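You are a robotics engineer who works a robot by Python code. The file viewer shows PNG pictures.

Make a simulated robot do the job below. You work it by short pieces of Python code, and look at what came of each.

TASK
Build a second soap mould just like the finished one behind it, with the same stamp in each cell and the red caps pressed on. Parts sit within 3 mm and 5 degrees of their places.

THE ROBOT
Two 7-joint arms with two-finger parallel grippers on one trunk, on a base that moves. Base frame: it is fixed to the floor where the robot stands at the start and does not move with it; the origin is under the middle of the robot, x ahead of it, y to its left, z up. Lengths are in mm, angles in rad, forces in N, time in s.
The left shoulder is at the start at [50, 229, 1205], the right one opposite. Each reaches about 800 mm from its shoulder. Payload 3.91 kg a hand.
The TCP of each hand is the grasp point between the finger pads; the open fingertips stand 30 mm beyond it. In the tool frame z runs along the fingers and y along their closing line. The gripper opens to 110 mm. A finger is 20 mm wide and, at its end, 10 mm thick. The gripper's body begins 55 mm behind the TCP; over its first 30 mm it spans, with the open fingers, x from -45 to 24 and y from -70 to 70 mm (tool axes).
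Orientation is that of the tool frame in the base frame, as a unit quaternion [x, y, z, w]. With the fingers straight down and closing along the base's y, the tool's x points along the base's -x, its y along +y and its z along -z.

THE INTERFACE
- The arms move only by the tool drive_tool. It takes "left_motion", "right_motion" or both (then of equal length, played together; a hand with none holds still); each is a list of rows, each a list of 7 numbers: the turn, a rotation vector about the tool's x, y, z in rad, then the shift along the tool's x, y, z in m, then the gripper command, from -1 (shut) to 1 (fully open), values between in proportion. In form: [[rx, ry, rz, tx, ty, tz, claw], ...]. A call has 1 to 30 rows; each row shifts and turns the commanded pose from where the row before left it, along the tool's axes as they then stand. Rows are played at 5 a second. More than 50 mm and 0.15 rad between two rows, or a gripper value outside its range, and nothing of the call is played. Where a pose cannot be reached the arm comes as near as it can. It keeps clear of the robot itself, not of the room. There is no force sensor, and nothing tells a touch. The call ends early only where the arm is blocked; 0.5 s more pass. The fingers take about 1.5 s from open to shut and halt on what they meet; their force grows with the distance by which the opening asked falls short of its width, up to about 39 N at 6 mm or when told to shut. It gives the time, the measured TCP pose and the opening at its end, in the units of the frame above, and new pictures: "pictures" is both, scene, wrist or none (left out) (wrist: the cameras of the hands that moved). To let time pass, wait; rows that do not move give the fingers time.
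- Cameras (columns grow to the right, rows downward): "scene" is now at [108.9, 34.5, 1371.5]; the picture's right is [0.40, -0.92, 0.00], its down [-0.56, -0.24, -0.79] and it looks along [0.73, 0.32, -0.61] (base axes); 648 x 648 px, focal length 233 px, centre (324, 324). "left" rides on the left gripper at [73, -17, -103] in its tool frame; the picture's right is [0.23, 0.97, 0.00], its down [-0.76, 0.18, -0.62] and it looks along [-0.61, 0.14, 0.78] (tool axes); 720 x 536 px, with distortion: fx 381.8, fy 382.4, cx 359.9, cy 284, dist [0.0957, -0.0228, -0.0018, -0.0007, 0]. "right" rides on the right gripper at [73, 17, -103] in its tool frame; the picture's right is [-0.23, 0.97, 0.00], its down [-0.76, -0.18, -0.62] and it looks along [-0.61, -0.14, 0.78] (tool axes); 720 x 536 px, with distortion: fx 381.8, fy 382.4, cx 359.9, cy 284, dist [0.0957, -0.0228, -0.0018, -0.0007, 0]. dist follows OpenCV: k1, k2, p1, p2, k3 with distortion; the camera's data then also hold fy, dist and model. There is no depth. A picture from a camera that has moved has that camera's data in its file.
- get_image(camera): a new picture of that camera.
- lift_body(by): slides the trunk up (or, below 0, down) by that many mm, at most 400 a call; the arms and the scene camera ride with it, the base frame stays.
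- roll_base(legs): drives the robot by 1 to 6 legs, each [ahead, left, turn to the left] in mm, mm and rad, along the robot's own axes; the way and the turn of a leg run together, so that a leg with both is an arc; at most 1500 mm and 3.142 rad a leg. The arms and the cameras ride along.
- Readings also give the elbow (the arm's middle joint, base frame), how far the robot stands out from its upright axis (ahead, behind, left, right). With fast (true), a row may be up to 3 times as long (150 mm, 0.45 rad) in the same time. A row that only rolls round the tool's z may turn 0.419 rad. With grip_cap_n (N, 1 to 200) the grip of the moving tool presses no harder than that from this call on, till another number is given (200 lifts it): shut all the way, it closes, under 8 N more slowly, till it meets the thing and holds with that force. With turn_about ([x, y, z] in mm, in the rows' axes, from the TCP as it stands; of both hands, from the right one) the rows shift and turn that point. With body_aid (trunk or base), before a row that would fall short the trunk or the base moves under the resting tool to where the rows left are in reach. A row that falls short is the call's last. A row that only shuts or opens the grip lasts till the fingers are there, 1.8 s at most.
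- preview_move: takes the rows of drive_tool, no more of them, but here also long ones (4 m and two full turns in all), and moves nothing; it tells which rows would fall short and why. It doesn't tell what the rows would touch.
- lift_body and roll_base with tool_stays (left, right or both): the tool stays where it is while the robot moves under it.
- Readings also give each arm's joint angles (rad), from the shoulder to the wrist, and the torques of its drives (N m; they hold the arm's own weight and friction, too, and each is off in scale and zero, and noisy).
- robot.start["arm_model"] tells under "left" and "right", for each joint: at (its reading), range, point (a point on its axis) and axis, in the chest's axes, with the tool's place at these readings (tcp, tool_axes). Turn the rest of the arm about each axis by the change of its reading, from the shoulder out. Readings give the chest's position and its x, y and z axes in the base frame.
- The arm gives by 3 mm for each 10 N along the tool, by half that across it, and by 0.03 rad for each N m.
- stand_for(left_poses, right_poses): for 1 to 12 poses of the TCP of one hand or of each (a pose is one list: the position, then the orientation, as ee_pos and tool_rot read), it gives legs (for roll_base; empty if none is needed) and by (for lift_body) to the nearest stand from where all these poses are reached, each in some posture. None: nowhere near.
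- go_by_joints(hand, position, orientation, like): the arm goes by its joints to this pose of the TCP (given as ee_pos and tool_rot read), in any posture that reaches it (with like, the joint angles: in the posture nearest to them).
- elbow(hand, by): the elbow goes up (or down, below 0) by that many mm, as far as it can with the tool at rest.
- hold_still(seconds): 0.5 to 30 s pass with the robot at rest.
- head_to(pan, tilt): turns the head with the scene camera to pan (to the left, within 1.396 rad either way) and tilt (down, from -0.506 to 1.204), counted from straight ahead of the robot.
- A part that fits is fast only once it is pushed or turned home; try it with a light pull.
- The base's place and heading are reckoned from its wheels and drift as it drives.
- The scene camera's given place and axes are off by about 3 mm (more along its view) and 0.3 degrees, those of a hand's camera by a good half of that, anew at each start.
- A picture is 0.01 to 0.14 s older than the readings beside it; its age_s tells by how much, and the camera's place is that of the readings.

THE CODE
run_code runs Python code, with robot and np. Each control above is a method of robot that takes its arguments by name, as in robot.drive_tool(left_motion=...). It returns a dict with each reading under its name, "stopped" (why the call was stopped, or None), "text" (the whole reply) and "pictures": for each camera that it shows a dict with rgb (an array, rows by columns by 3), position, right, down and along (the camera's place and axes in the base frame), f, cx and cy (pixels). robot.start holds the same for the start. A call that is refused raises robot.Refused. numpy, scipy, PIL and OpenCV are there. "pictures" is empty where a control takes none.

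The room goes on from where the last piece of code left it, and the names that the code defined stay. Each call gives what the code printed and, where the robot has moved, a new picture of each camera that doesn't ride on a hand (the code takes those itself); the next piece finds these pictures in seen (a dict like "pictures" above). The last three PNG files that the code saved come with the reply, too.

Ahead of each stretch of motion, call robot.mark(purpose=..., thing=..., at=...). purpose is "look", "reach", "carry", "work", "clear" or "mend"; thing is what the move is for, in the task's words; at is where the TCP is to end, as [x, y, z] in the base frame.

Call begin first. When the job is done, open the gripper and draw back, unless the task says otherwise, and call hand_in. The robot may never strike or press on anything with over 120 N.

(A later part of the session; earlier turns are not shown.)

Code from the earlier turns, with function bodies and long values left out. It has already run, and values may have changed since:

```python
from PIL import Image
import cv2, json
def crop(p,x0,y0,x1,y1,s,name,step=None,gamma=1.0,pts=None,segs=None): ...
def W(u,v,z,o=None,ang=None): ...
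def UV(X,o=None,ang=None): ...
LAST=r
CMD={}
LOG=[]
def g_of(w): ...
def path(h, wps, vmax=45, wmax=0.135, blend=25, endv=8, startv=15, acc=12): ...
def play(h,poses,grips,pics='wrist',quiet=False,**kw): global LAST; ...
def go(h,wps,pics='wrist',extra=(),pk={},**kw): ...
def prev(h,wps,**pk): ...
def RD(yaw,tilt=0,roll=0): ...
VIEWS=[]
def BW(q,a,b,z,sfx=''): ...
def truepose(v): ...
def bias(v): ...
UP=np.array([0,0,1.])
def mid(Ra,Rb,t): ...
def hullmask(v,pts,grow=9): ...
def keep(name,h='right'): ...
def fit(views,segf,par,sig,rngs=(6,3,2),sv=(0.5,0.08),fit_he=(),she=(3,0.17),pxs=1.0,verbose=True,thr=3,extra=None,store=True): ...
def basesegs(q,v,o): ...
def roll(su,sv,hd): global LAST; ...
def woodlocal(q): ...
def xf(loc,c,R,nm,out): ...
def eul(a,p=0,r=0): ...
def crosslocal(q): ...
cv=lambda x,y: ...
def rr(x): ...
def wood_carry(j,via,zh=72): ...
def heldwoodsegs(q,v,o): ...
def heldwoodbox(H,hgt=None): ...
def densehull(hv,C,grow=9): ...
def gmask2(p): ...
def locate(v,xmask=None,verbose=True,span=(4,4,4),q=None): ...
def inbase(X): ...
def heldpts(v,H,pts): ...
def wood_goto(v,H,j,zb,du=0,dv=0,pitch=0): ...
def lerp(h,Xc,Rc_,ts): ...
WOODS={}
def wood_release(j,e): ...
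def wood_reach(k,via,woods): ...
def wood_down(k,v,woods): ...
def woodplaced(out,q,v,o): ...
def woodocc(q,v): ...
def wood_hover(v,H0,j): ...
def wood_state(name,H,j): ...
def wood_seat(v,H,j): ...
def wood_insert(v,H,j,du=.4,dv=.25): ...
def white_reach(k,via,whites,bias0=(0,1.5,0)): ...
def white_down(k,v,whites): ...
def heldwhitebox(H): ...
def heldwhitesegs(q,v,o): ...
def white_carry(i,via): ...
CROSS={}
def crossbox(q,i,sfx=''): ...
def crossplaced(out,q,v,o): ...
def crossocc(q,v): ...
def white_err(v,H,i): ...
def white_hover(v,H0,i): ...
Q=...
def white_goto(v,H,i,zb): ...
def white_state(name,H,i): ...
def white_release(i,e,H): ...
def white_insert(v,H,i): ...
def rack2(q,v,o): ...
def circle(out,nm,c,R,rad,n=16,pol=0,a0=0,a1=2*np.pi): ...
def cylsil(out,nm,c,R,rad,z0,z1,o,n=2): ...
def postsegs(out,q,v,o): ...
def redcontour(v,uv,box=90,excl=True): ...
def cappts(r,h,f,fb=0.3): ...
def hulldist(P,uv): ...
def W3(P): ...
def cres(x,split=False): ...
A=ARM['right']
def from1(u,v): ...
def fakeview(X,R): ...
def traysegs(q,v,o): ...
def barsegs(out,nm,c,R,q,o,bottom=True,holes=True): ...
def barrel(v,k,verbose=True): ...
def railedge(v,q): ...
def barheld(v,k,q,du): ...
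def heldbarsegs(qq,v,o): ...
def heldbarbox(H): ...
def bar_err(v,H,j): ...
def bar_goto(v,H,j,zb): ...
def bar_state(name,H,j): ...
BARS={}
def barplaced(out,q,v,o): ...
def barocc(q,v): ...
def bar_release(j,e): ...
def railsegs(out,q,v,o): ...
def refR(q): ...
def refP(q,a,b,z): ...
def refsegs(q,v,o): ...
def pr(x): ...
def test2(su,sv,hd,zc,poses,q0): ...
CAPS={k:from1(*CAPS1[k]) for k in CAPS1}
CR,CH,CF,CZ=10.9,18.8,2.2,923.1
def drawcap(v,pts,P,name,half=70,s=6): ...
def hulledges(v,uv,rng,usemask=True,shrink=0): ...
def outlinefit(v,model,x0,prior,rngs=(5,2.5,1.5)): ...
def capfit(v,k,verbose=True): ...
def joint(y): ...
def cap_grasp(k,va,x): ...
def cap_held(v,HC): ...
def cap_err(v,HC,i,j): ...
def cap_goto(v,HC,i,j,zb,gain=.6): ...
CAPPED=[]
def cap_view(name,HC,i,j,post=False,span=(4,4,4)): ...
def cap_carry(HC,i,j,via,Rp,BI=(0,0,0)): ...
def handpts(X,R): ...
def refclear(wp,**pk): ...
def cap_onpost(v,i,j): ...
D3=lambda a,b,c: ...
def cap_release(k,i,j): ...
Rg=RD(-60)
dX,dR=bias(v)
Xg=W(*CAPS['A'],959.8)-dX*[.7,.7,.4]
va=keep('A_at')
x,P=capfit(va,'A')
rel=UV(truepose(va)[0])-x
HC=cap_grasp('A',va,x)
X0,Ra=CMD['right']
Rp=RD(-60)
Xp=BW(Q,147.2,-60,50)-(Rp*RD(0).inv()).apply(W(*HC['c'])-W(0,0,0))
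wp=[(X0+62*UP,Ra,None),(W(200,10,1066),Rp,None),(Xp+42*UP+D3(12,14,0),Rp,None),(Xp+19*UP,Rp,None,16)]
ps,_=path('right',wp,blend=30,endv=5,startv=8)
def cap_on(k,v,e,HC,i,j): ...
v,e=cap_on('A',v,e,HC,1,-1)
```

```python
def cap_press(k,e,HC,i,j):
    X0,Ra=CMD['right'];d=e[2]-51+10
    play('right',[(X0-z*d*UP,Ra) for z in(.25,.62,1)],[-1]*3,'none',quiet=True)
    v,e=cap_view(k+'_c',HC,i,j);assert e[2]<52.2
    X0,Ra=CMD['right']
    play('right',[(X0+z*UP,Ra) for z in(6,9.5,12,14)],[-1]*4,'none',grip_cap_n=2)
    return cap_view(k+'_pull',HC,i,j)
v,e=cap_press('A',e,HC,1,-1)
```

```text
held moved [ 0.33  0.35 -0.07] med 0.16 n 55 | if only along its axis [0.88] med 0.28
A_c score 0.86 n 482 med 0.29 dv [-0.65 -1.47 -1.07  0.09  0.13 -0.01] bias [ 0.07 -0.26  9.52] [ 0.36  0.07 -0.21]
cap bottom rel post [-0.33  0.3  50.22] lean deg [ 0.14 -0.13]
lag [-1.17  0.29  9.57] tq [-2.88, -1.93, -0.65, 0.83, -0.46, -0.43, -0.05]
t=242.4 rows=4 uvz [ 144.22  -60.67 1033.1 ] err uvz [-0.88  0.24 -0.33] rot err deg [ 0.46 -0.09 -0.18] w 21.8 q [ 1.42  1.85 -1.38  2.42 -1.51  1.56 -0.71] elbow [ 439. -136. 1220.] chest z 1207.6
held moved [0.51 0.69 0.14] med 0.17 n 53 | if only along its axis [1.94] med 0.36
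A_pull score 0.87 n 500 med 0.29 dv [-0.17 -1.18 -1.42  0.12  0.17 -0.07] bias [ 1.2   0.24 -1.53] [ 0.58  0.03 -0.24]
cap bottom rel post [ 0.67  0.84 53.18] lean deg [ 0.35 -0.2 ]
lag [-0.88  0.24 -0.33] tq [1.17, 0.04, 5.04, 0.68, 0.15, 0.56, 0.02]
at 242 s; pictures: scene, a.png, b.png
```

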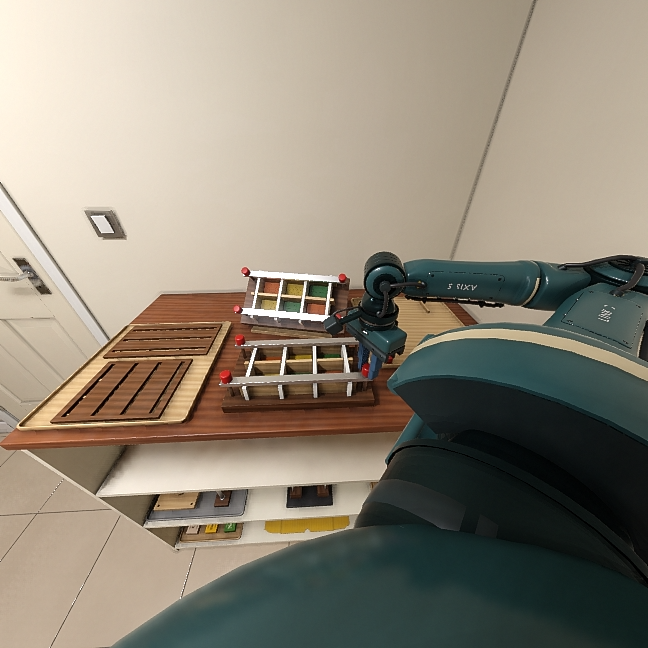

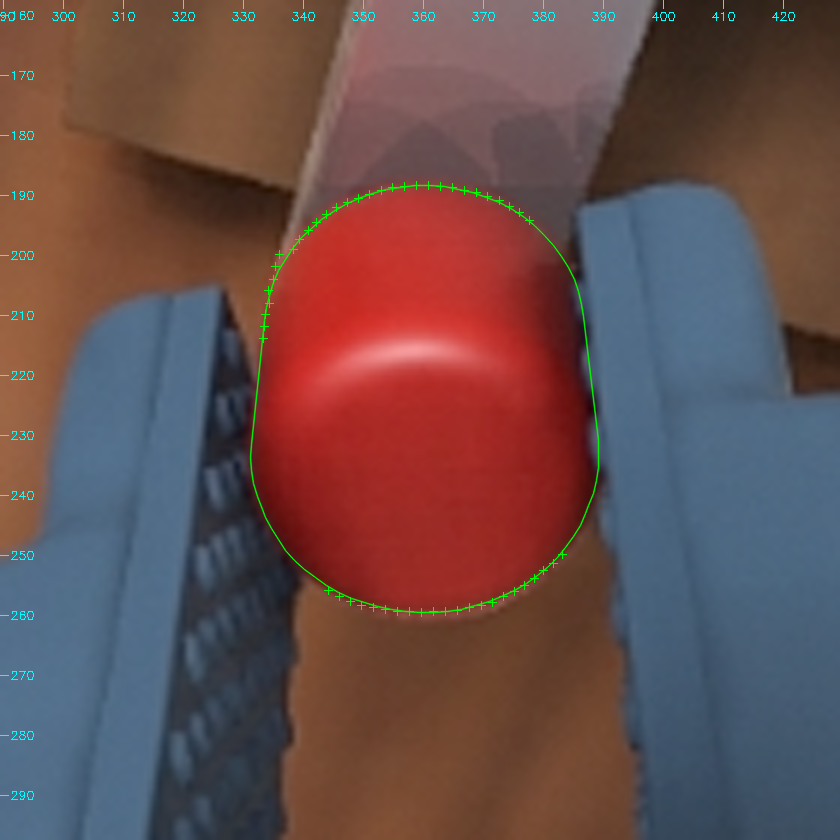

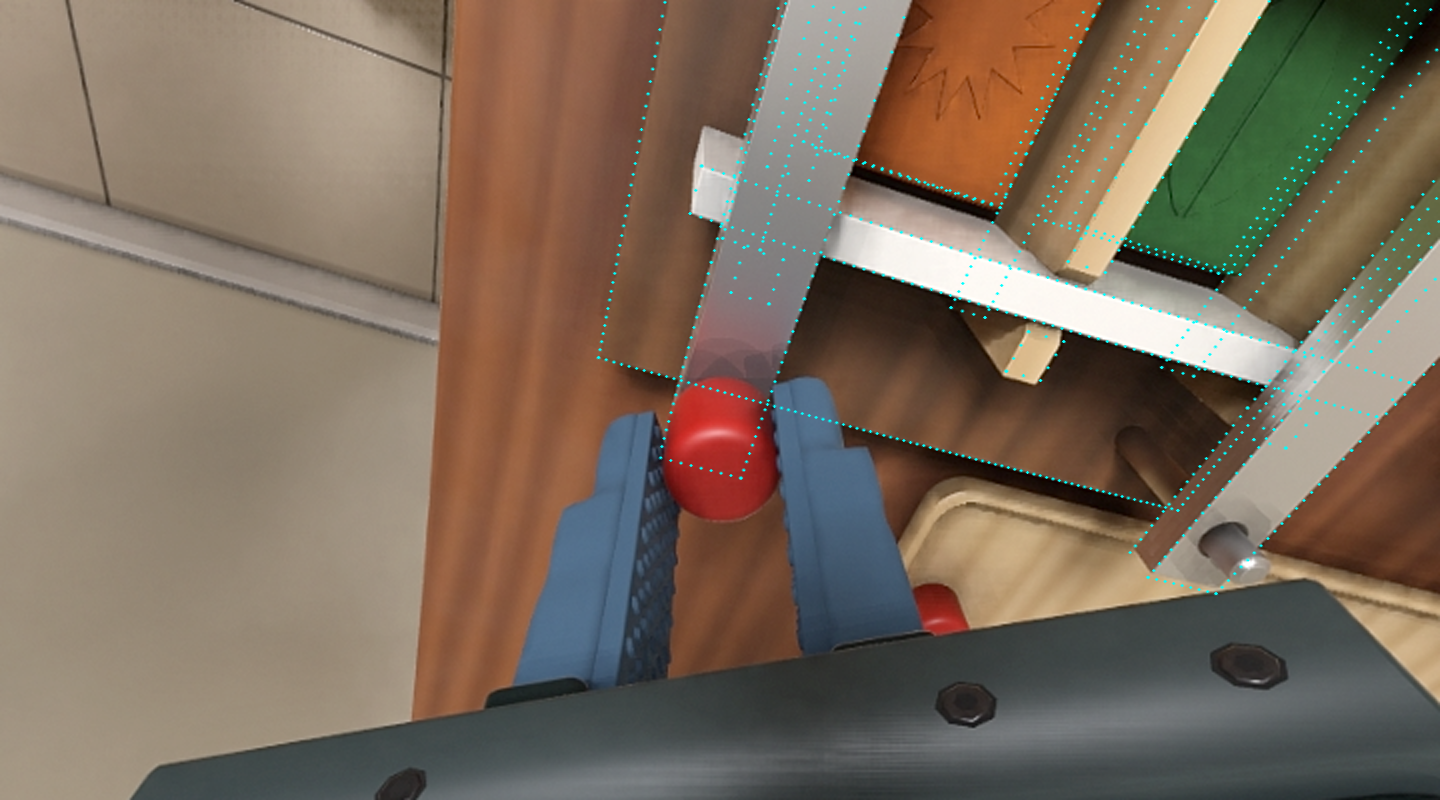

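```python
VV={x['name']:x for x in VIEWS}
for n,ij in(('C_b',(-1,-1)),('C_c',(-1,-1)),('C_d',(-1,-1)),('C_pull',(-1,-1)),('A_b',(1,-1)),('A_c',(1,-1)),('A_pull',(1,-1))):
    p=VV[n];c=UV(BW(Q,ij[0]*147.2,ij[1]*60,0));mod=lambda y:W3(cappts(CR,CH,CF)+c+y)
    y,P,m=outlinefit(p,mod,[0,0,52],lambda y:y[:2]/.25,rngs=(5,3,1.5));y2,P,m2=outlinefit(p,mod,y,lambda y:[],rngs=(1.5,))
    print(n,y.round(2),m.round(2),'free',y2.round(2),m2.round(2),'TCP',inbase(truepose(p)[0]).round(2),'meas z',UV(p['meas'][0]).round(1))
im=np.hstack([cv2.resize((255*(VV[n]['rgb'][120:280,300:420]/255.)**.7).astype(np.uint8),None,fx=4,fy=4,interpolation=cv2.INTER_CUBIC) for n in('A_b','A_c','A_pull')]);Image.fromarray(im).save('a.png')
for h,cmd,r in LOG[-14:]: print(r['time_s'],(UV(r['right_ee_pos'])-UV(cmd[0])).round(1),r['right_width'],r['right_joint torques'])
```

```text
C_b [-0.06 -0.34 53.8 ] 0.15 free [-0.16 -0.46 54.  ] 0.07 TCP [-148.58  -60.62   90.53] meas z [-152.1  -61.  1031.9]
C_c [ 0.03 -0.39 51.47] 0.16 free [ 0.19 -0.55 51.24] 0.07 TCP [-148.25  -60.74   87.92] meas z [-151.8  -62.4 1030. ]
C_d [ 0.06 -0.35 51.4 ] 0.16 free [ 0.28 -0.5  51.05] 0.09 TCP [-148.21  -60.73   87.78] meas z [-151.8  -62.4 1030. ]
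C_pull [ 0.01 -0.02 51.98] 0.08 free [ 0.04 -0.03 51.94] 0.09 TCP [-147.89  -60.02   88.52] meas z [-150.6  -61.8 1030.3]
A_b [ 0.11  0.01 53.17] 0.14 free [ 0.38  0.07 52.66] 0.11 TCP [147.6  -59.43  90.18] meas z [ 144.8  -60.9 1034.5]
A_c [ 0.02  0.12 50.47] 0.17 free [ 0.29  0.2  49.9 ] 0.13 TCP [147.69 -59.4   86.55] meas z [ 143.9  -60.6 1029. ]
A_pull [ 0.03  0.27 56.7 ] 0.15 free [ 0.23  0.45 56.2 ] 0.16 TCP [148.81 -58.91  89.5 ] meas z [ 144.2  -60.7 1033.1]
223.1 [ 1.2 -0.4 -1.9] 20.9 [6.97, 3.37, 4.55, -0.19, 0.52, 0.29, -0.04]
226.9 [-0.4 -1.4  0.4] 20.9 [10.51, -0.27, 6.91, 1.88, 0.16, -0.29, 0.04]
227.7 [-0.8 -0.8  2.9] 20.9 [10.62, -0.27, 6.54, 1.35, 0.07, -0.27, 0.01]
228.7 [0.5 0.4 1.5] 20.9 [10.33, -0.14, 6.56, 0.97, -0.05, -0.25, 0.01]
229.6 [ 2.3  2.1 11.4] 20.9 [3.32, -3.39, 1.67, 2.35, 0.08, 0.11, -0.01]
230.8 [-1.   0.3 -1.2] 21.9 [13.62, -0.25, 8.57, 0.32, -0.16, -0.8, 0.02]
231.5 [-1.2  1.4  0.9] 32.8 [11.24, -0.85, 6.39, 1.6, 0.09, -0.21, 0.08]
234.7 [-1.4  2.1  2.1] 32.8 [2.86, 1.98, 5.81, 1.22, 0.07, 0.3, 0.05]
235.7 [ 0.3  1.4 -0.1] 32.8 [2.98, 2.3, 6.19, 0.78, 0.01, 0.22, 0.0]
236.5 [ 1.6  1.7 -0.1] 21.0 [2.13, 1.98, 5.61, 0.46, 0.08, 0.45, 0.08]
238.9 [-1.8 -0.7  0.9] 21.0 [2.08, 0.04, 4.82, 0.44, 0.15, 0.25, -0.09]
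240.2 [-0.3  0.   2.2] 21.0 [1.26, -0.68, 4.23, 0.66, 0.32, 0.21, 0.1]
241.3 [-1.2  0.3  9.6] 21.2 [-2.88, -1.93, -0.65, 0.83, -0.46, -0.43, -0.05]
242.4 [-0.9  0.2 -0.3] 21.8 [1.17, 0.04, 5.04, 0.68, 0.15, 0.56, 0.02]
at 242 s; pictures: a.png
```

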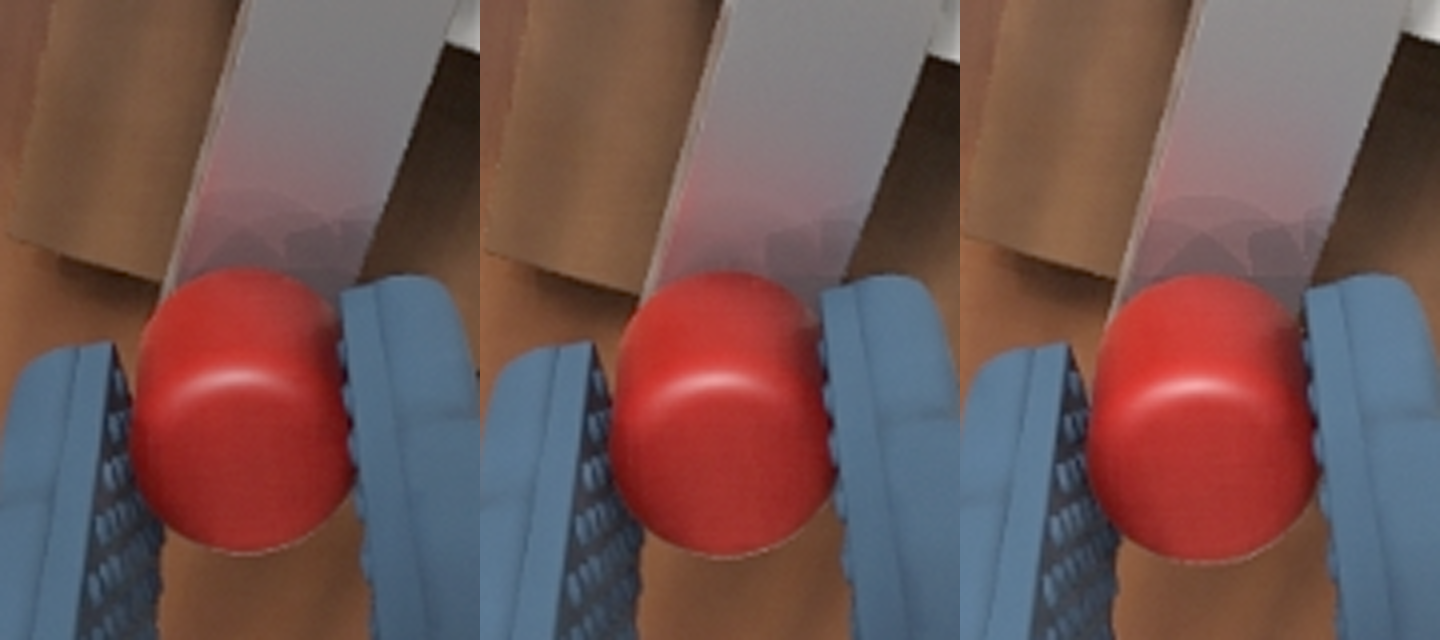

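```python
X0,Ra=CMD['right']
robot.mark(purpose='mend',thing='red cap',at=(X0+D3(-1,-.5,0)).tolist())
play('right',[(X0+D3(-.8,-.5,.8),Ra)]*2,[g_of(28)]*2,'none',grip_cap_n=200)
def mould_view(name,extra=()):
    v=keep(name);v['woods_in']=list(WOODS);v['cross_in']=list(CROSS);v['bars_in']=list(BARS);v['posts']=[];m=np.zeros((536,720),np.uint8)
    for a,b in list(CAPPED)+list(extra):
        c=BW(Q,a*147.2,b*60,50);d=c-v['position']
        if np.linalg.norm(d)<400 and d@v['along']>.55*np.linalg.norm(d): m|=hullmask(v,W3(cappts(CR+1,CH+5,CF)+UV(c)),7)
    locate(v,m);return v
v=mould_view('A_loose',[(1,-1)]);y,P,pts=cap_onpost(v,1,-1);drawcap(v,pts,P,'a.png');print('TCP',inbase(truepose(v)[0]))
for n in('A_b','A_c','A_loose','C_b','C_d','D_c'):
    p=dict([x for x in VIEWS if x['name']==n][-1]);p['dv']=p['dv'].copy();q=fit([p],basesegs,Q,{'hR':1,'R-1v':.5,'R1v':.5,'hc':1,'hw':1},rngs=(2,1.5))
```

```text
t=243.0 rows=2 uvz [ 145.39  -60.96 1033.3 ] err uvz [ 1.09  0.45 -0.93] rot err deg [-0.1  -0.21 -0.28] w 27.7 q [ 1.42  1.84 -1.37  2.42 -1.51  1.58 -0.7 ] elbow [ 437. -134. 1224.] chest z 1207.5
A_loose score 0.86 n 470 med 0.28 dv [-0.75 -0.83 -1.3   0.11  0.16  0.02] bias [ 1.82 -0.28 -1.46] [-0.   -0.02 -0.23]
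cap (1, -1) offset, bottom [ 0.02  0.13 50.79] n 93 med 0.20
TCP [148.63 -59.93  90.37]
hR=50.27±0.46 R-1v=-0.64±0.17 R1v=-0.25±0.34 hc=38.66±0.44 hw=39.85±0.27
   A_b 500 med 0.24 dv [-1.48 -0.02 -1.32 -0.07 -0.16  0.01]
hR=49.99±0.44 R-1v=-0.54±0.16 R1v=-0.27±0.34 hc=39.31±0.45 hw=39.60±0.29
   A_c 485 med 0.22 dv [-0.92 -1.2  -1.25 -0.08 -0.16  0.09]
hR=49.99±0.46 R-1v=-0.53±0.17 R1v=-0.20±0.34 hc=39.13±0.47 hw=39.67±0.29
   A_loose 483 med 0.23 dv [-1.06 -0.48 -1.38 -0.06 -0.13  0.1 ]
hR=49.21±0.39 R-1v=-0.73±0.24 R1v=-0.01±0.33 hc=40.11±0.37 hw=40.32±0.58
   C_b 262 med 0.16 dv [-2.56 -0.66  0.18  0.03  0.06  0.2 ]
hR=49.26±0.36 R-1v=-0.68±0.26 R1v=0.01±0.31 hc=40.17±0.35 hw=40.44±0.55
   C_d 264 med 0.16 dv [-2.02 -0.93 -0.28  0.03  0.01  0.15]
hR=50.41±0.80 R-1v=-0.78±0.43 R1v=-0.32±0.42 hc=40.25±0.86 hw=40.16±1.00
   D_c 140 med 0.18 dv [ 0.27 -1.89  1.16  0.04  0.02  0.09]
at 243 s; pictures: scene, a.png
```

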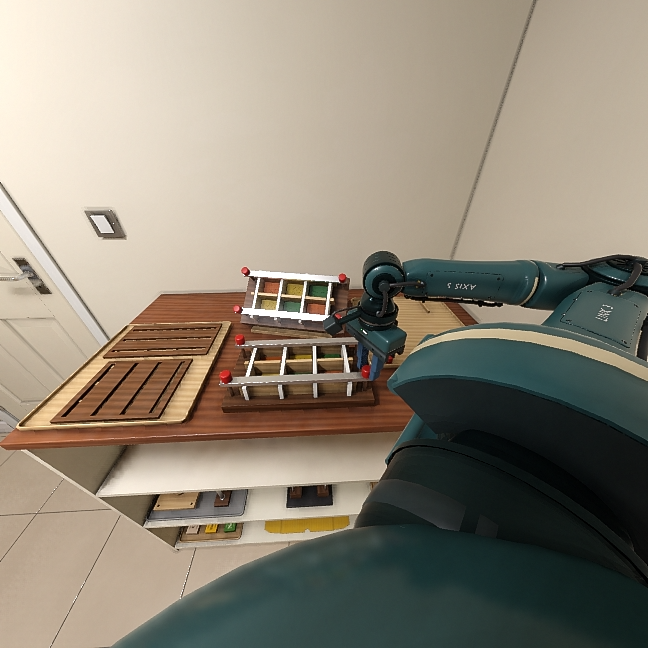

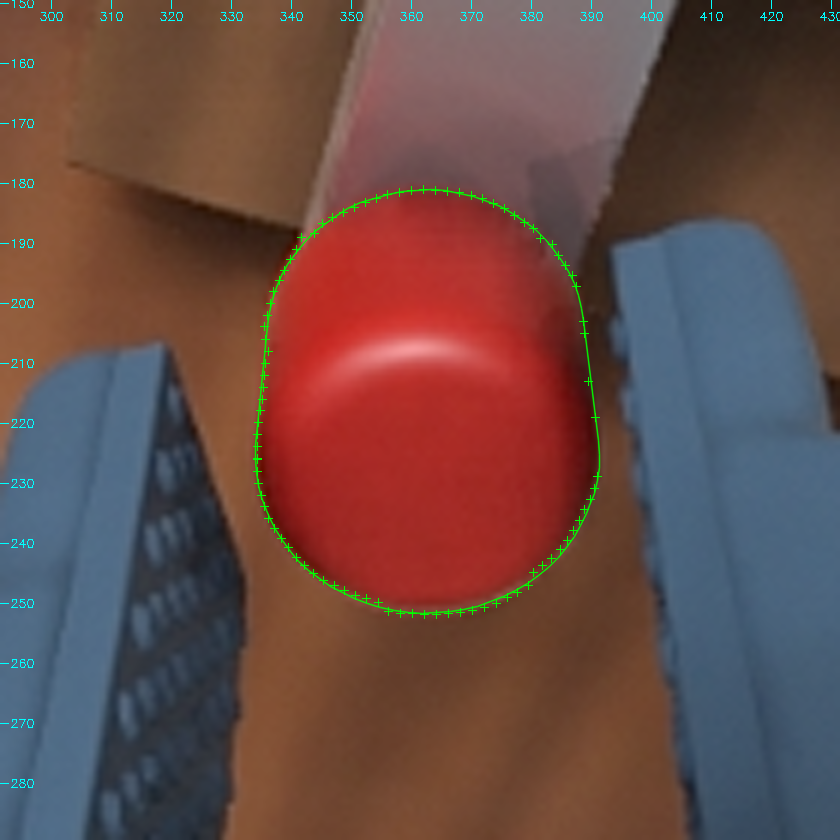

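```python
X0,Ra=CMD['right'];tcp=inbase(truepose(v)[0]);X1=X0+D3(147.6-tcp[0],-59.7-tcp[1],87.6-tcp[2])*[.7,.7,1]
play('right',[(X1,Ra),(X1,Ra)],[g_of(25),-1],'none',grip_cap_n=200)
robot.mark(purpose='work',thing='red cap',at=X1.tolist())
play('right',[(X1-z*UP,Ra) for z in(5,11,16,16,16)],[-1]*5,'none')
v=mould_view('A_c2',[(1,-1)]);y,P,pts=cap_onpost(v,1,-1);drawcap(v,pts,P,'a.png');print('TCP',inbase(truepose(v)[0]),'bias',UV(W(0,0,0)+bias(v)[0]),LAST['right_joint torques'])
def force(r,r0):
    q=np.array(r['right_joint angles']);p,Rq,pts,axs=A.fk(q);J=np.cross(axs,p-pts).T/1000;d=np.array(r['right_joint torques'])-np.array(r0['right_joint torques'])
    return np.linalg.lstsq(J.T[:5],d[:5],rcond=None)[0]
byt={r['time_s']:r for h,c,r in LOG};ts=sorted(byt);print([t for t in ts if t>212])
near=lambda t:byt[min(ts,key=lambda s:abs(s-t))]
for nm,a,b in(('C_c',214.9,213.1),('C_d',215.7,213.1),('C_pull',216.7,213.1),('D_c',229.6,227.7),('D_pull',230.8,227.7),('A_c',241.3,238.9),('A_pull',242.4,238.9),('now',ts[-1],243.0)): print(nm,force(near(a),near(b)).round(1))
```

```text
t=243.7 rows=2 uvz [ 142.28  -60.77 1033.1 ] err uvz [-1.29  0.48  1.64] rot err deg [-0.1  -0.21 -0.28] w 20.8 q [ 1.42  1.84 -1.37  2.42 -1.51  1.57 -0.69] elbow [ 433. -133. 1222.] chest z 1207.5
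t=244.8 rows=5 uvz [ 142.03  -60.42 1026.6 ] err uvz [-1.54  0.83 11.14] rot err deg [-0.09 -0.46 -0.28] w 20.8 q [ 1.4   1.84 -1.39  2.42 -1.54  1.54 -0.7 ] elbow [ 437. -133. 1223.] chest z 1208.3
A_c2 score 0.86 n 467 med 0.33 dv [-1.18 -1.81 -2.17  0.19  0.15 -0.05] bias [ 1.06 -0.73  9.29] [ 0.21 -0.31 -0.35]
cap (1, -1) offset, bottom [-0.03 -0.04 51.36] n 52 med 0.16
TCP [147.14 -60.21  82.35] bias [ 1.06 -0.73  9.29] [-3.13, -1.58, -1.44, 1.27, 0.04, 0.17, -0.06]
[212.3, 213.2, 214.2, 214.9, 215.6, 216.7, 217.5, 221.4, 222.3, 223.1, 226.9, 227.7, 228.7, 229.6, 230.8, 231.5, 234.7, 235.7, 236.5, 238.9, 240.2, 241.3, 242.4, 243.0, 243.7, 244.8]
C_c [-2.6  0.4 -7.3]
C_d [ -1.4   1.2 -19.3]
C_pull [-3.5 -1.2  7.3]
D_c [  2.6   5.7 -14.8]
D_pull [ 4.5 -0.4  4. ]
A_c [  4.4   1.2 -27.4]
A_pull [-0.8  0.1 -0.7]
now [ -2.4  -0.8 -24.2]
at 245 s; pictures: scene, a.png
```

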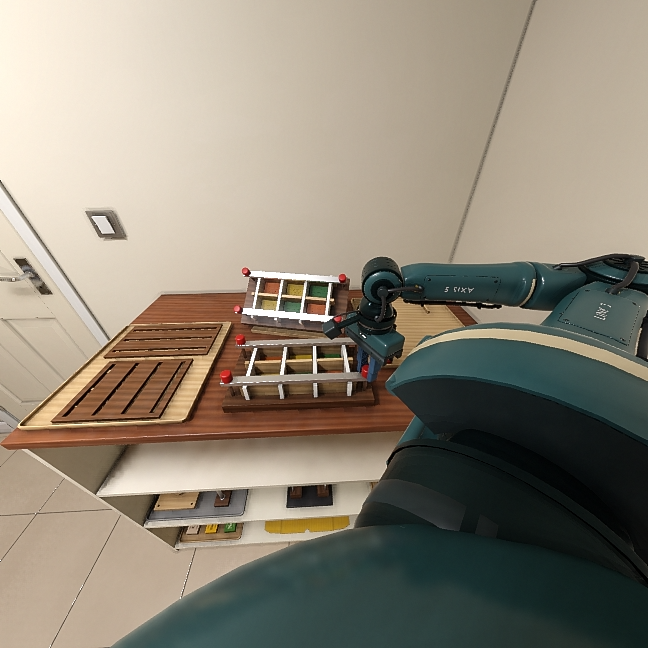

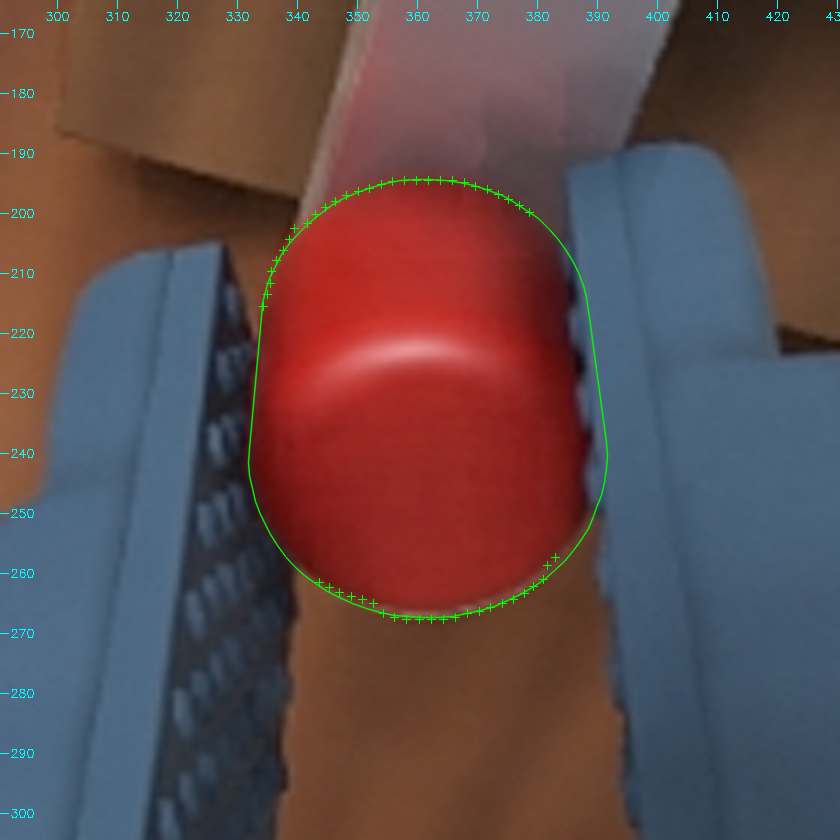

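```python
X0,Ra=CMD['right']
play('right',[(X0+z*UP,Ra) for z in(6,9.5)],[-1]*2,'none')
v=mould_view('A_unl',[(1,-1)]);y,P,pts=cap_onpost(v,1,-1);print('TCP',inbase(truepose(v)[0]),LAST['right_joint torques']);r_unl=LAST
X0,Ra=CMD['right']
play('right',[(X0+z*UP,Ra) for z in(1,2.5,4)],[-1]*3,'none',grip_cap_n=2)
v=mould_view('A_pull2',[(1,-1)]);y,P,pts=cap_onpost(v,1,-1);drawcap(v,pts,P,'a.png');print('TCP',inbase(truepose(v)[0]),LAST['right_joint torques'],force(LAST,near(243.0)).round(1))
```

```text
t=245.4 rows=2 uvz [ 141.98  -60.11 1026.8 ] err uvz [-1.59  1.14  1.84] rot err deg [-0.1  -0.21 -0.18] w 20.8 q [ 1.4   1.84 -1.38  2.42 -1.53  1.55 -0.69] elbow [ 433. -132. 1221.] chest z 1206.2
A_unl score 0.87 n 463 med 0.31 dv [-1.15 -1.52 -1.76  0.16  0.15 -0.08] bias [ 0.96 -0.62 -0.03] [ 0.13 -0.11 -0.32]
cap (1, -1) offset, bottom [-0.07 -0.02 51.5 ] n 52 med 0.16
TCP [147.04 -60.09  82.53] [0.23, -0.31, 3.85, 1.26, 0.15, 0.14, 0.05]
t=247.2 rows=3 uvz [ 143.5   -60.76 1030.4 ] err uvz [-0.08  0.49  1.44] rot err deg [-0.2  -0.16  0.33] w 21.7 q [ 1.4   1.84 -1.37  2.42 -1.52  1.56 -0.7 ] elbow [ 433. -132. 1221.] chest z 1206.6
A_pull2 score 0.86 n 491 med 0.29 dv [-0.45 -1.35 -2.16  0.16  0.14 -0.08] bias [ 0.9  -0.13 -0.81] [ 0.06 -0.02  0.12]
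cap (1, -1) offset, bottom [ 0.01  0.24 51.59] n 55 med 0.30
TCP [146.99 -59.61  85.75] [3.33, -0.59, 6.52, 0.13, 0.06, 0.35, -0.08] [-1.6 -2.1  8.2]
at 247 s; pictures: scene, a.png
```

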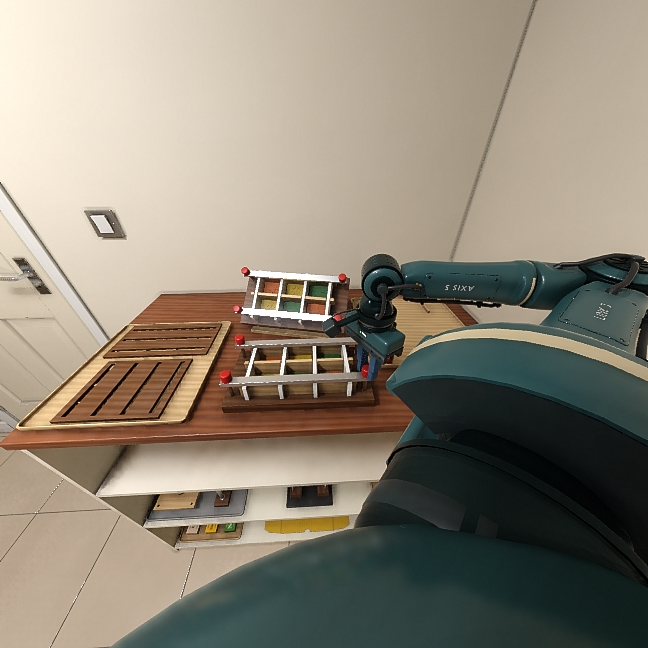

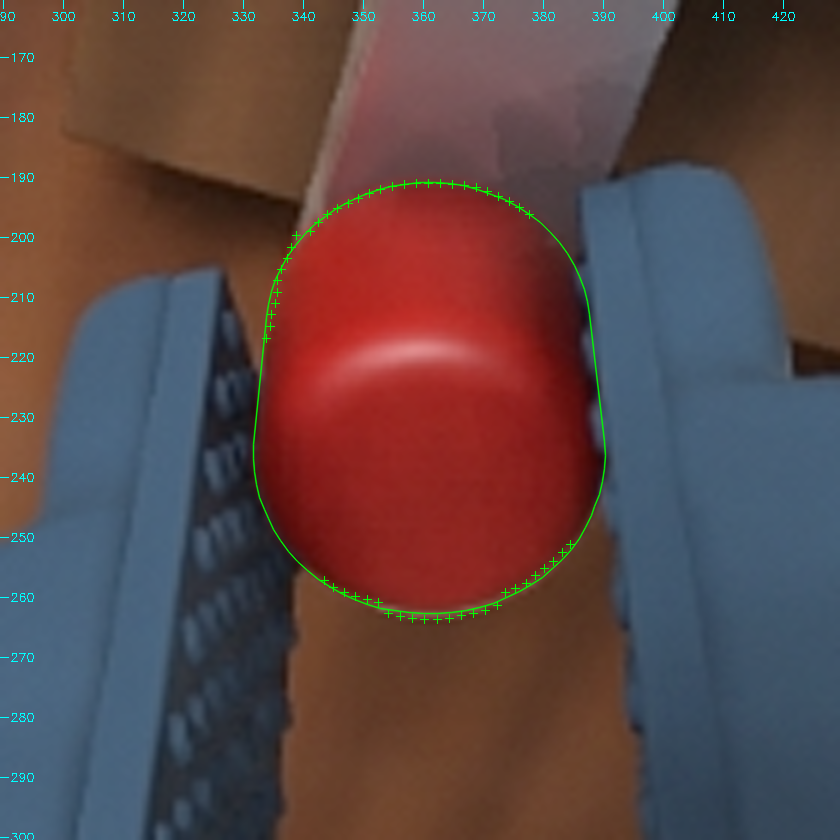

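```python
vr=cap_release('A',1,-1)
X0,Ra=CMD['right'];Rg=RD(-5);Xg=W(CAPS['B'][0]+.5,CAPS['B'][1],960)
wp=[(X0+42*UP,Ra,None),(W(205,5,1062),mid(Ra,Rg,.6),None),(Xg+66*UP,Rg,None),(Xg+28*UP,Rg,None,22)]
cl=refclear(wp+[(Xg,Rg,None)],blend=22);print(cl);assert cl.min()>22
ps,_=path('right',wp,blend=22,endv=8,startv=10);print([UV(p[0]).round(0).tolist() for p in ps])
robot.mark(purpose='reach',thing='red cap',at=Xg.tolist())
go('right',wp,pics='none',pk=dict(blend=22,endv=8,startv=10))
v=keep('B_pre');v['dv']=np.zeros(6);x,P=capfit(v,'B');drawcap(v,W3(cappts(CR,CH,CF)+x),P,'a.png');crop(v,0,0,720,400,2,'b.png',step=100)
```

```text
width 32.9
[133. 144. 134. 125. 119. 115. 104.  93.  84.  75.  65.  60.  58.]
[[144.0, -61.0, 1044.0], [145.0, -59.0, 1065.0], [156.0, -48.0, 1068.0], [170.0, -32.0, 1067.0], [184.0, -17.0, 1065.0], [198.0, -2.0, 1063.0], [210.0, 13.0, 1055.0], [219.0, 27.0, 1043.0], [226.0, 40.0, 1032.0], [230.0, 46.0, 1021.0], [231.0, 47.0, 1002.0], [231.0, 47.0, 988.0]]
t=251.6 rows=12 uvz [233.75  49.35 988.3 ] err uvz [2.66 2.13 0.3 ] rot err deg [0.23 0.01 0.03] w 32.9 q [ 1.35  1.92 -1.5   1.99 -1.55  1.41 -2.18] elbow [ 448. -153. 1223.] chest z 1202.4
B 90 [230.61  47.83 923.1 ] med 0.15 free z [230.62  47.84 923.06] 0.14 was [230.58  47.22] TCP-cap [ 2.99  2.23 65.88]
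at 252 s; pictures: scene, c.png, a.png, b.png
```

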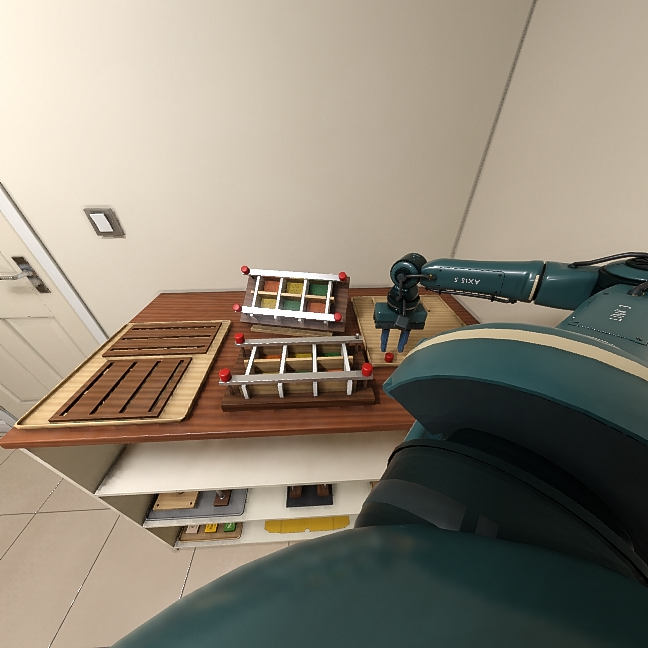

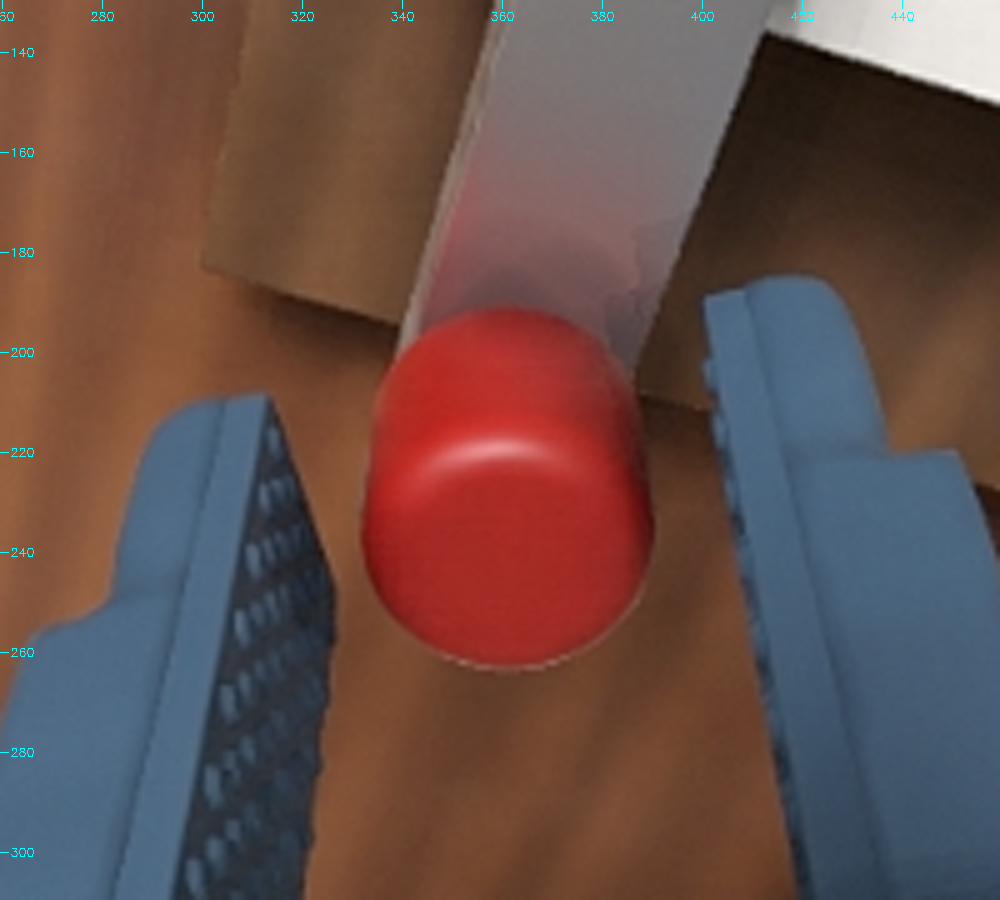

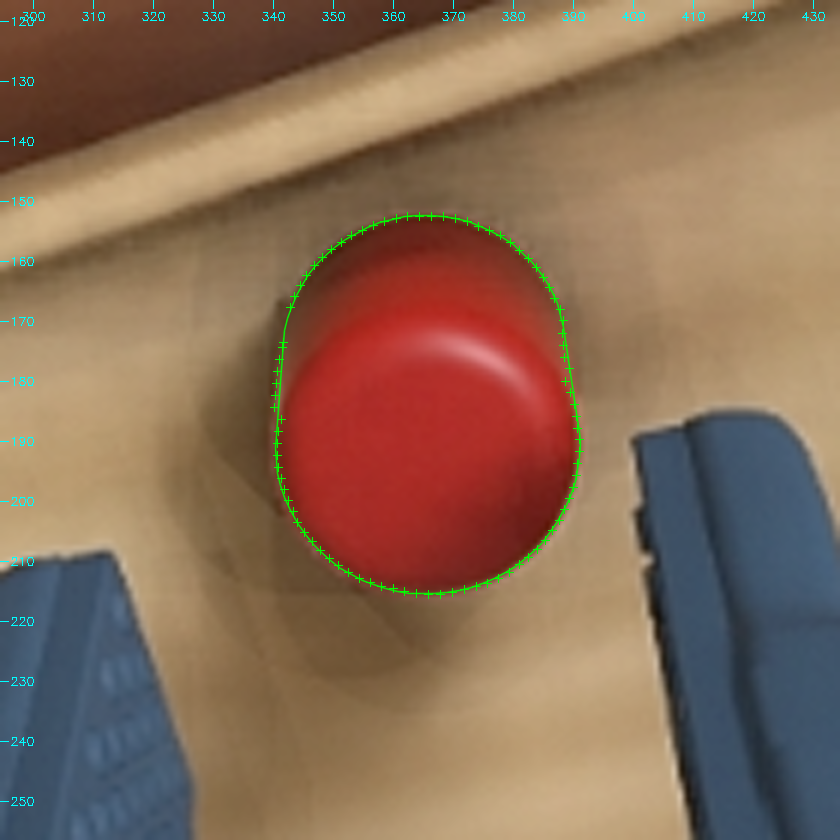

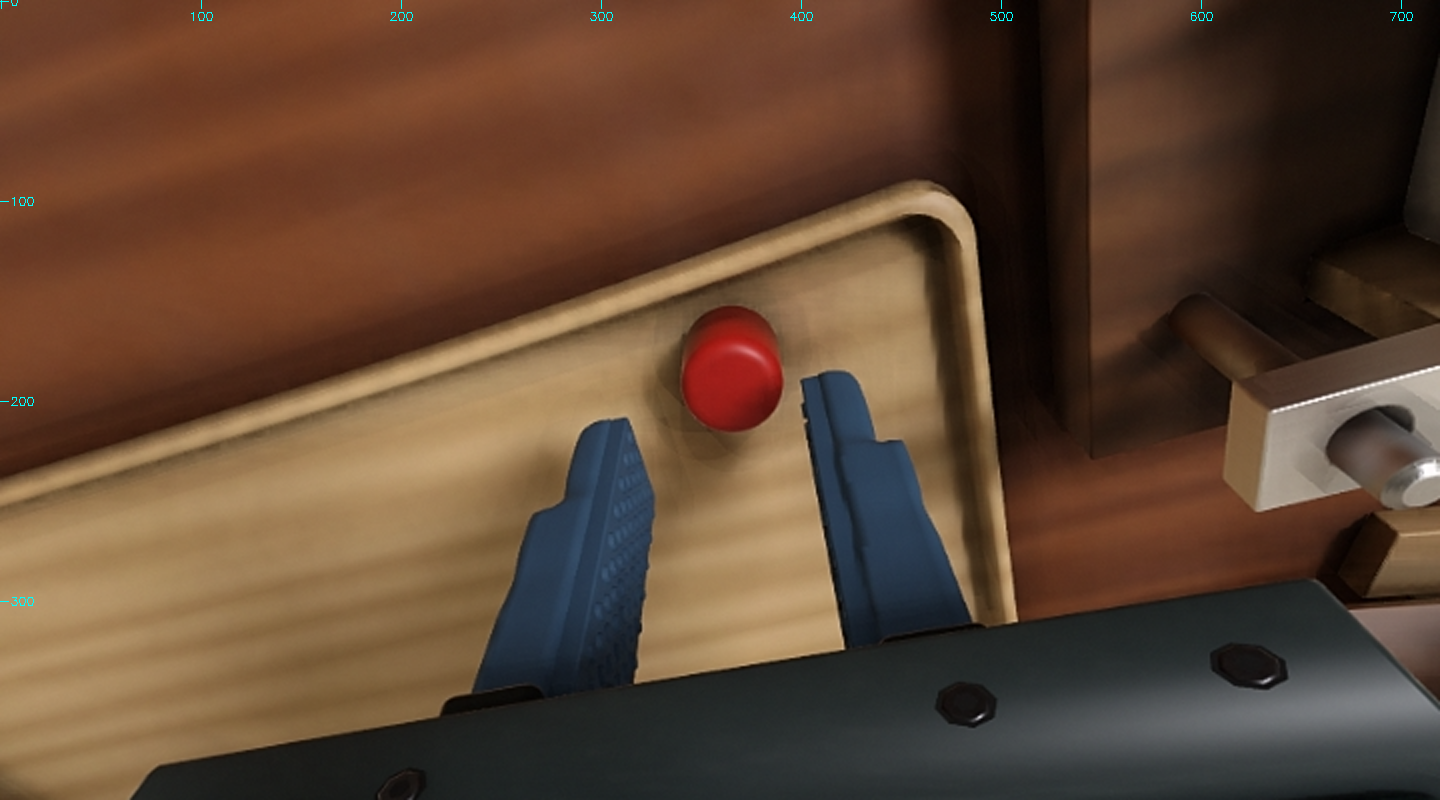

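```python
CAPS['B']=x[:2];dX,dR=bias(v);Xg=W(*CAPS['B'],959.4)-dX*[.75,.75,.5]
go('right',[(Xg+14*UP,Rg,None,14),(Xg,Rg,None,10)],pics='none',pk=dict(blend=5,endv=5,startv=8))
va=keep('B_at');va['dv']=np.zeros(6);x,P=capfit(va,'B');rel=UV(truepose(va)[0])-x
assert abs(rel[0])<2.6 and abs(rel[1])<2.6 and rel[2]<39
HC=cap_grasp('B',va,x)
X0,Ra=CMD['right'];Rp=RD(-30);Xp=BW(Q,147.2,60,50)-(Rp*RD(0).inv()).apply(W(*HC['c'])-W(0,0,0))
wp=[(X0+D3(-4,0,96),mid(Ra,Rp,.4),None),(Xp+D3(14,-1,42),Rp,None),(Xp+19*UP,Rp,None,16)]
ps,_=path('right',wp,blend=25,endv=5,startv=8);print([UV(p[0]).round(0).tolist() for p in ps]);cl=refclear(wp+[(Xp,Rp,None)],blend=25);print(cl);assert cl.min()>22
robot.mark(purpose='carry',thing='red cap',at=Xp.tolist())
go('right',wp,pics='none',pk=dict(blend=25,endv=5,startv=8))
v,e=cap_view('B_hov',HC,1,1)
```

```text
t=252.6 rows=3 uvz [231.35  47.   959.  ] err uvz [2.62 1.3  0.09] rot err deg [0.11 0.   0.03] w 32.9 q [ 1.31  1.9  -1.56  1.99 -1.59  1.31 -2.16] elbow [ 442. -150. 1227.] chest z 1202.4
B 94 [231.58  48.16 923.07] med 0.23 free z [231.65  48.41 922.62] 0.16 was [230.61  47.83] TCP-cap [-0.48 -0.51 36.11]
t=253.1 rows=1 uvz [231.33  46.9  959.  ] err uvz [2.6  1.2  0.09] rot err deg [ 0.12 -0.11  0.03] w 21.1 q [ 1.31  1.9  -1.56  1.99 -1.59  1.31 -2.15] elbow [ 442. -150. 1227.] chest z 1202.4
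held [  0.24   0.63 -36.14] before closing [  0.53   0.55 -36.11] n 50 med 0.14
[[228.0, 46.0, 971.0], [227.0, 46.0, 993.0], [226.0, 46.0, 1024.0], [216.0, 47.0, 1054.0], [189.0, 52.0, 1063.0], [169.0, 55.0, 1068.0], [156.0, 57.0, 1066.0], [148.0, 57.0, 1056.0], [143.0, 58.0, 1048.0]]
[59. 70. 95. 79. 60. 48. 39. 34. 37.]
t=255.3 rows=9 uvz [ 142.51   58.29 1047.3 ] err uvz [-0.94  0.49 -0.24] rot err deg [ 0.11 -0.02  0.17] w 20.9 q [ 1.36  1.67 -1.27  1.96 -1.52  1.65 -1.51] elbow [ 401.  -93. 1211.] chest z 1203.5
held moved [0.03 0.01 0.15] med 0.15 n 52 | if only along its axis [0.2] med 0.16
B_hov score 0.79 n 367 med 0.27 dv [-2.36 -2.15 -1.02  0.17 -0.29 -0.07] bias [ 1.22 -1.57 -1.06] [ 0.26 -0.34  0.07]
cap bottom rel post [ 1.08 -1.34 67.94] lean deg [ 0.08 -0.3 ]
lag [-0.94  0.49 -0.24] tq [4.68, 0.25, 6.21, 0.68, 0.11, 0.29, 0.03]
at 255 s; pictures: scene, a.png, b.png
```

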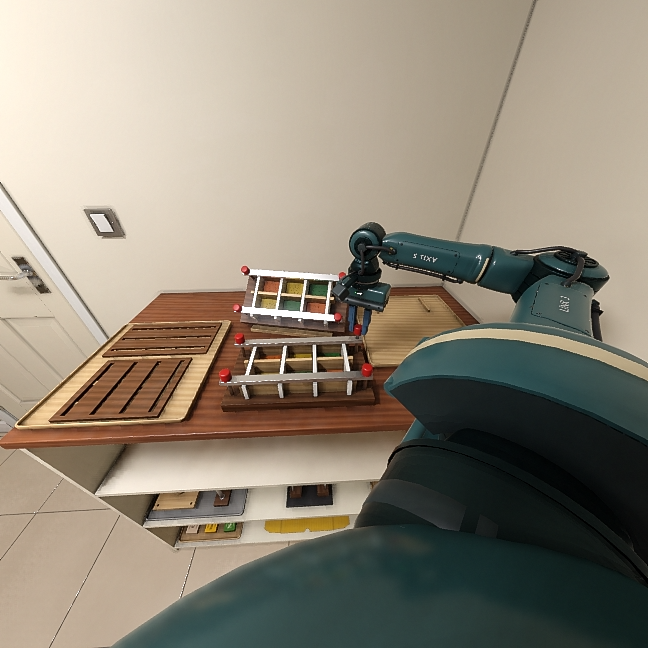

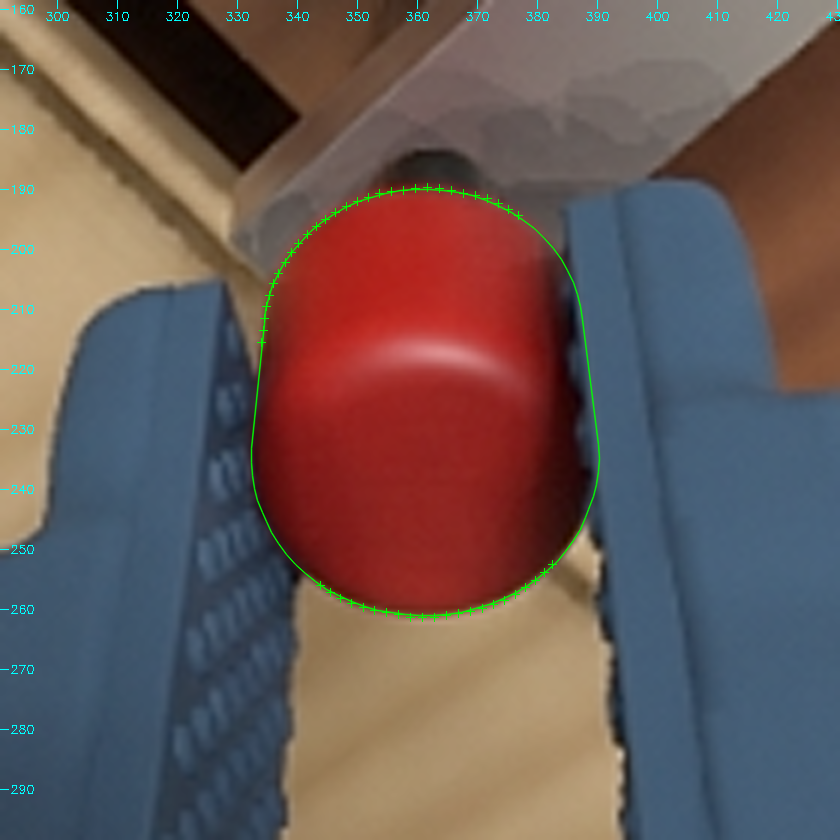

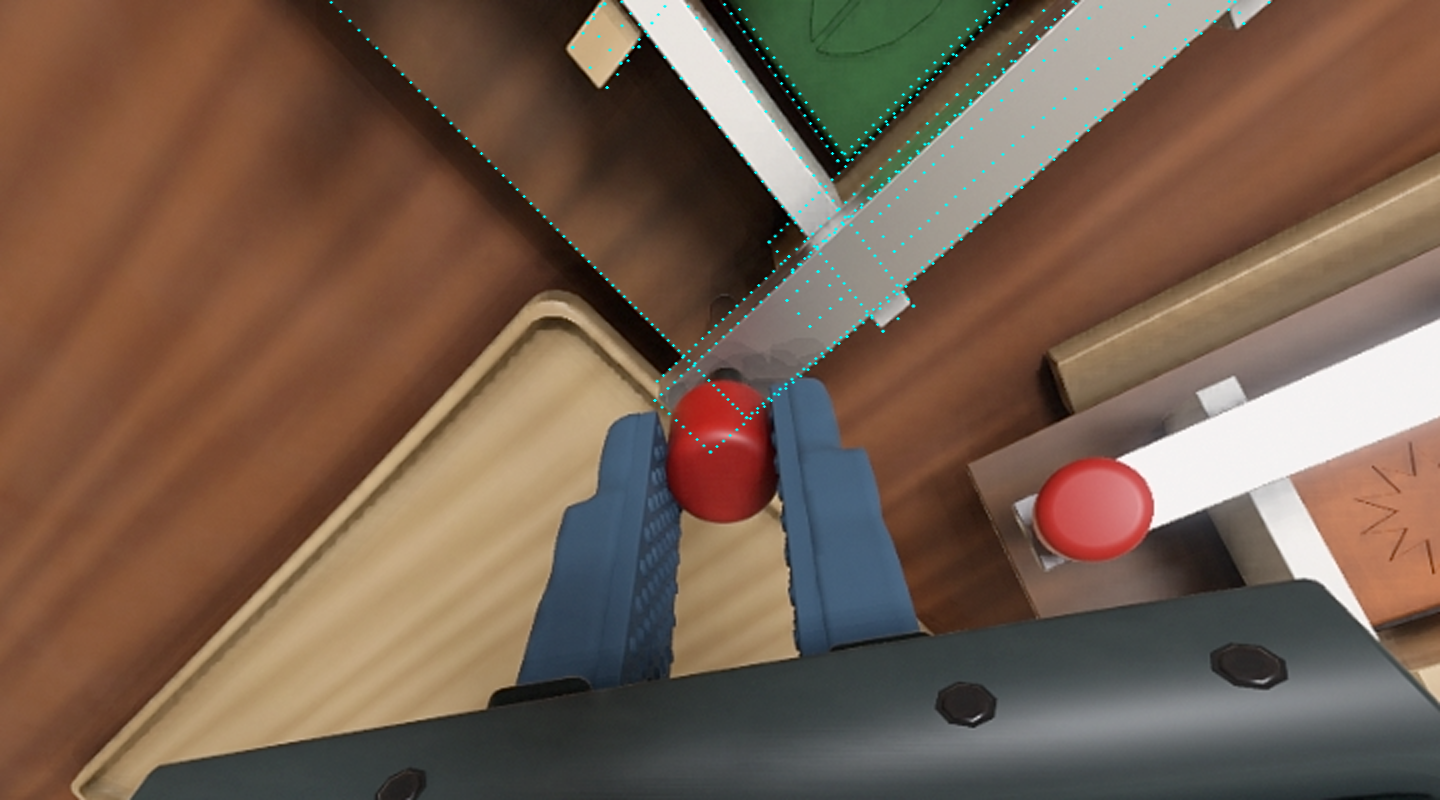

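```python
v,e=cap_on('B',v,e,HC,1,1);rB=LAST;y,P,pts=cap_onpost(v,1,1)
```

```text
corr [ -1.09   1.33 -14.44] [ 0.  0. -0.]
held moved [0.04 0.02 0.12] med 0.18 n 48 | if only along its axis [0.19] med 0.15
B_b score 0.79 n 392 med 0.33 dv [-2.75 -2.51 -0.22  0.13 -0.34 -0.05] bias [ 1.72 -1.86 -0.13] [ 0.33 -0.37  0.14]
cap bottom rel post [ 0.73 -0.6  54.43] lean deg [ 0.15 -0.34]
lag [-0.9   1.54 -0.29] tq [4.15, 1.14, 5.69, 1.52, 0.04, 0.24, 0.04]
cap (1, 1) offset, bottom [ 0.25 -0.21 54.17] n 45 med 0.43
at 257 s; pictures: scene, a.png, b.png
```

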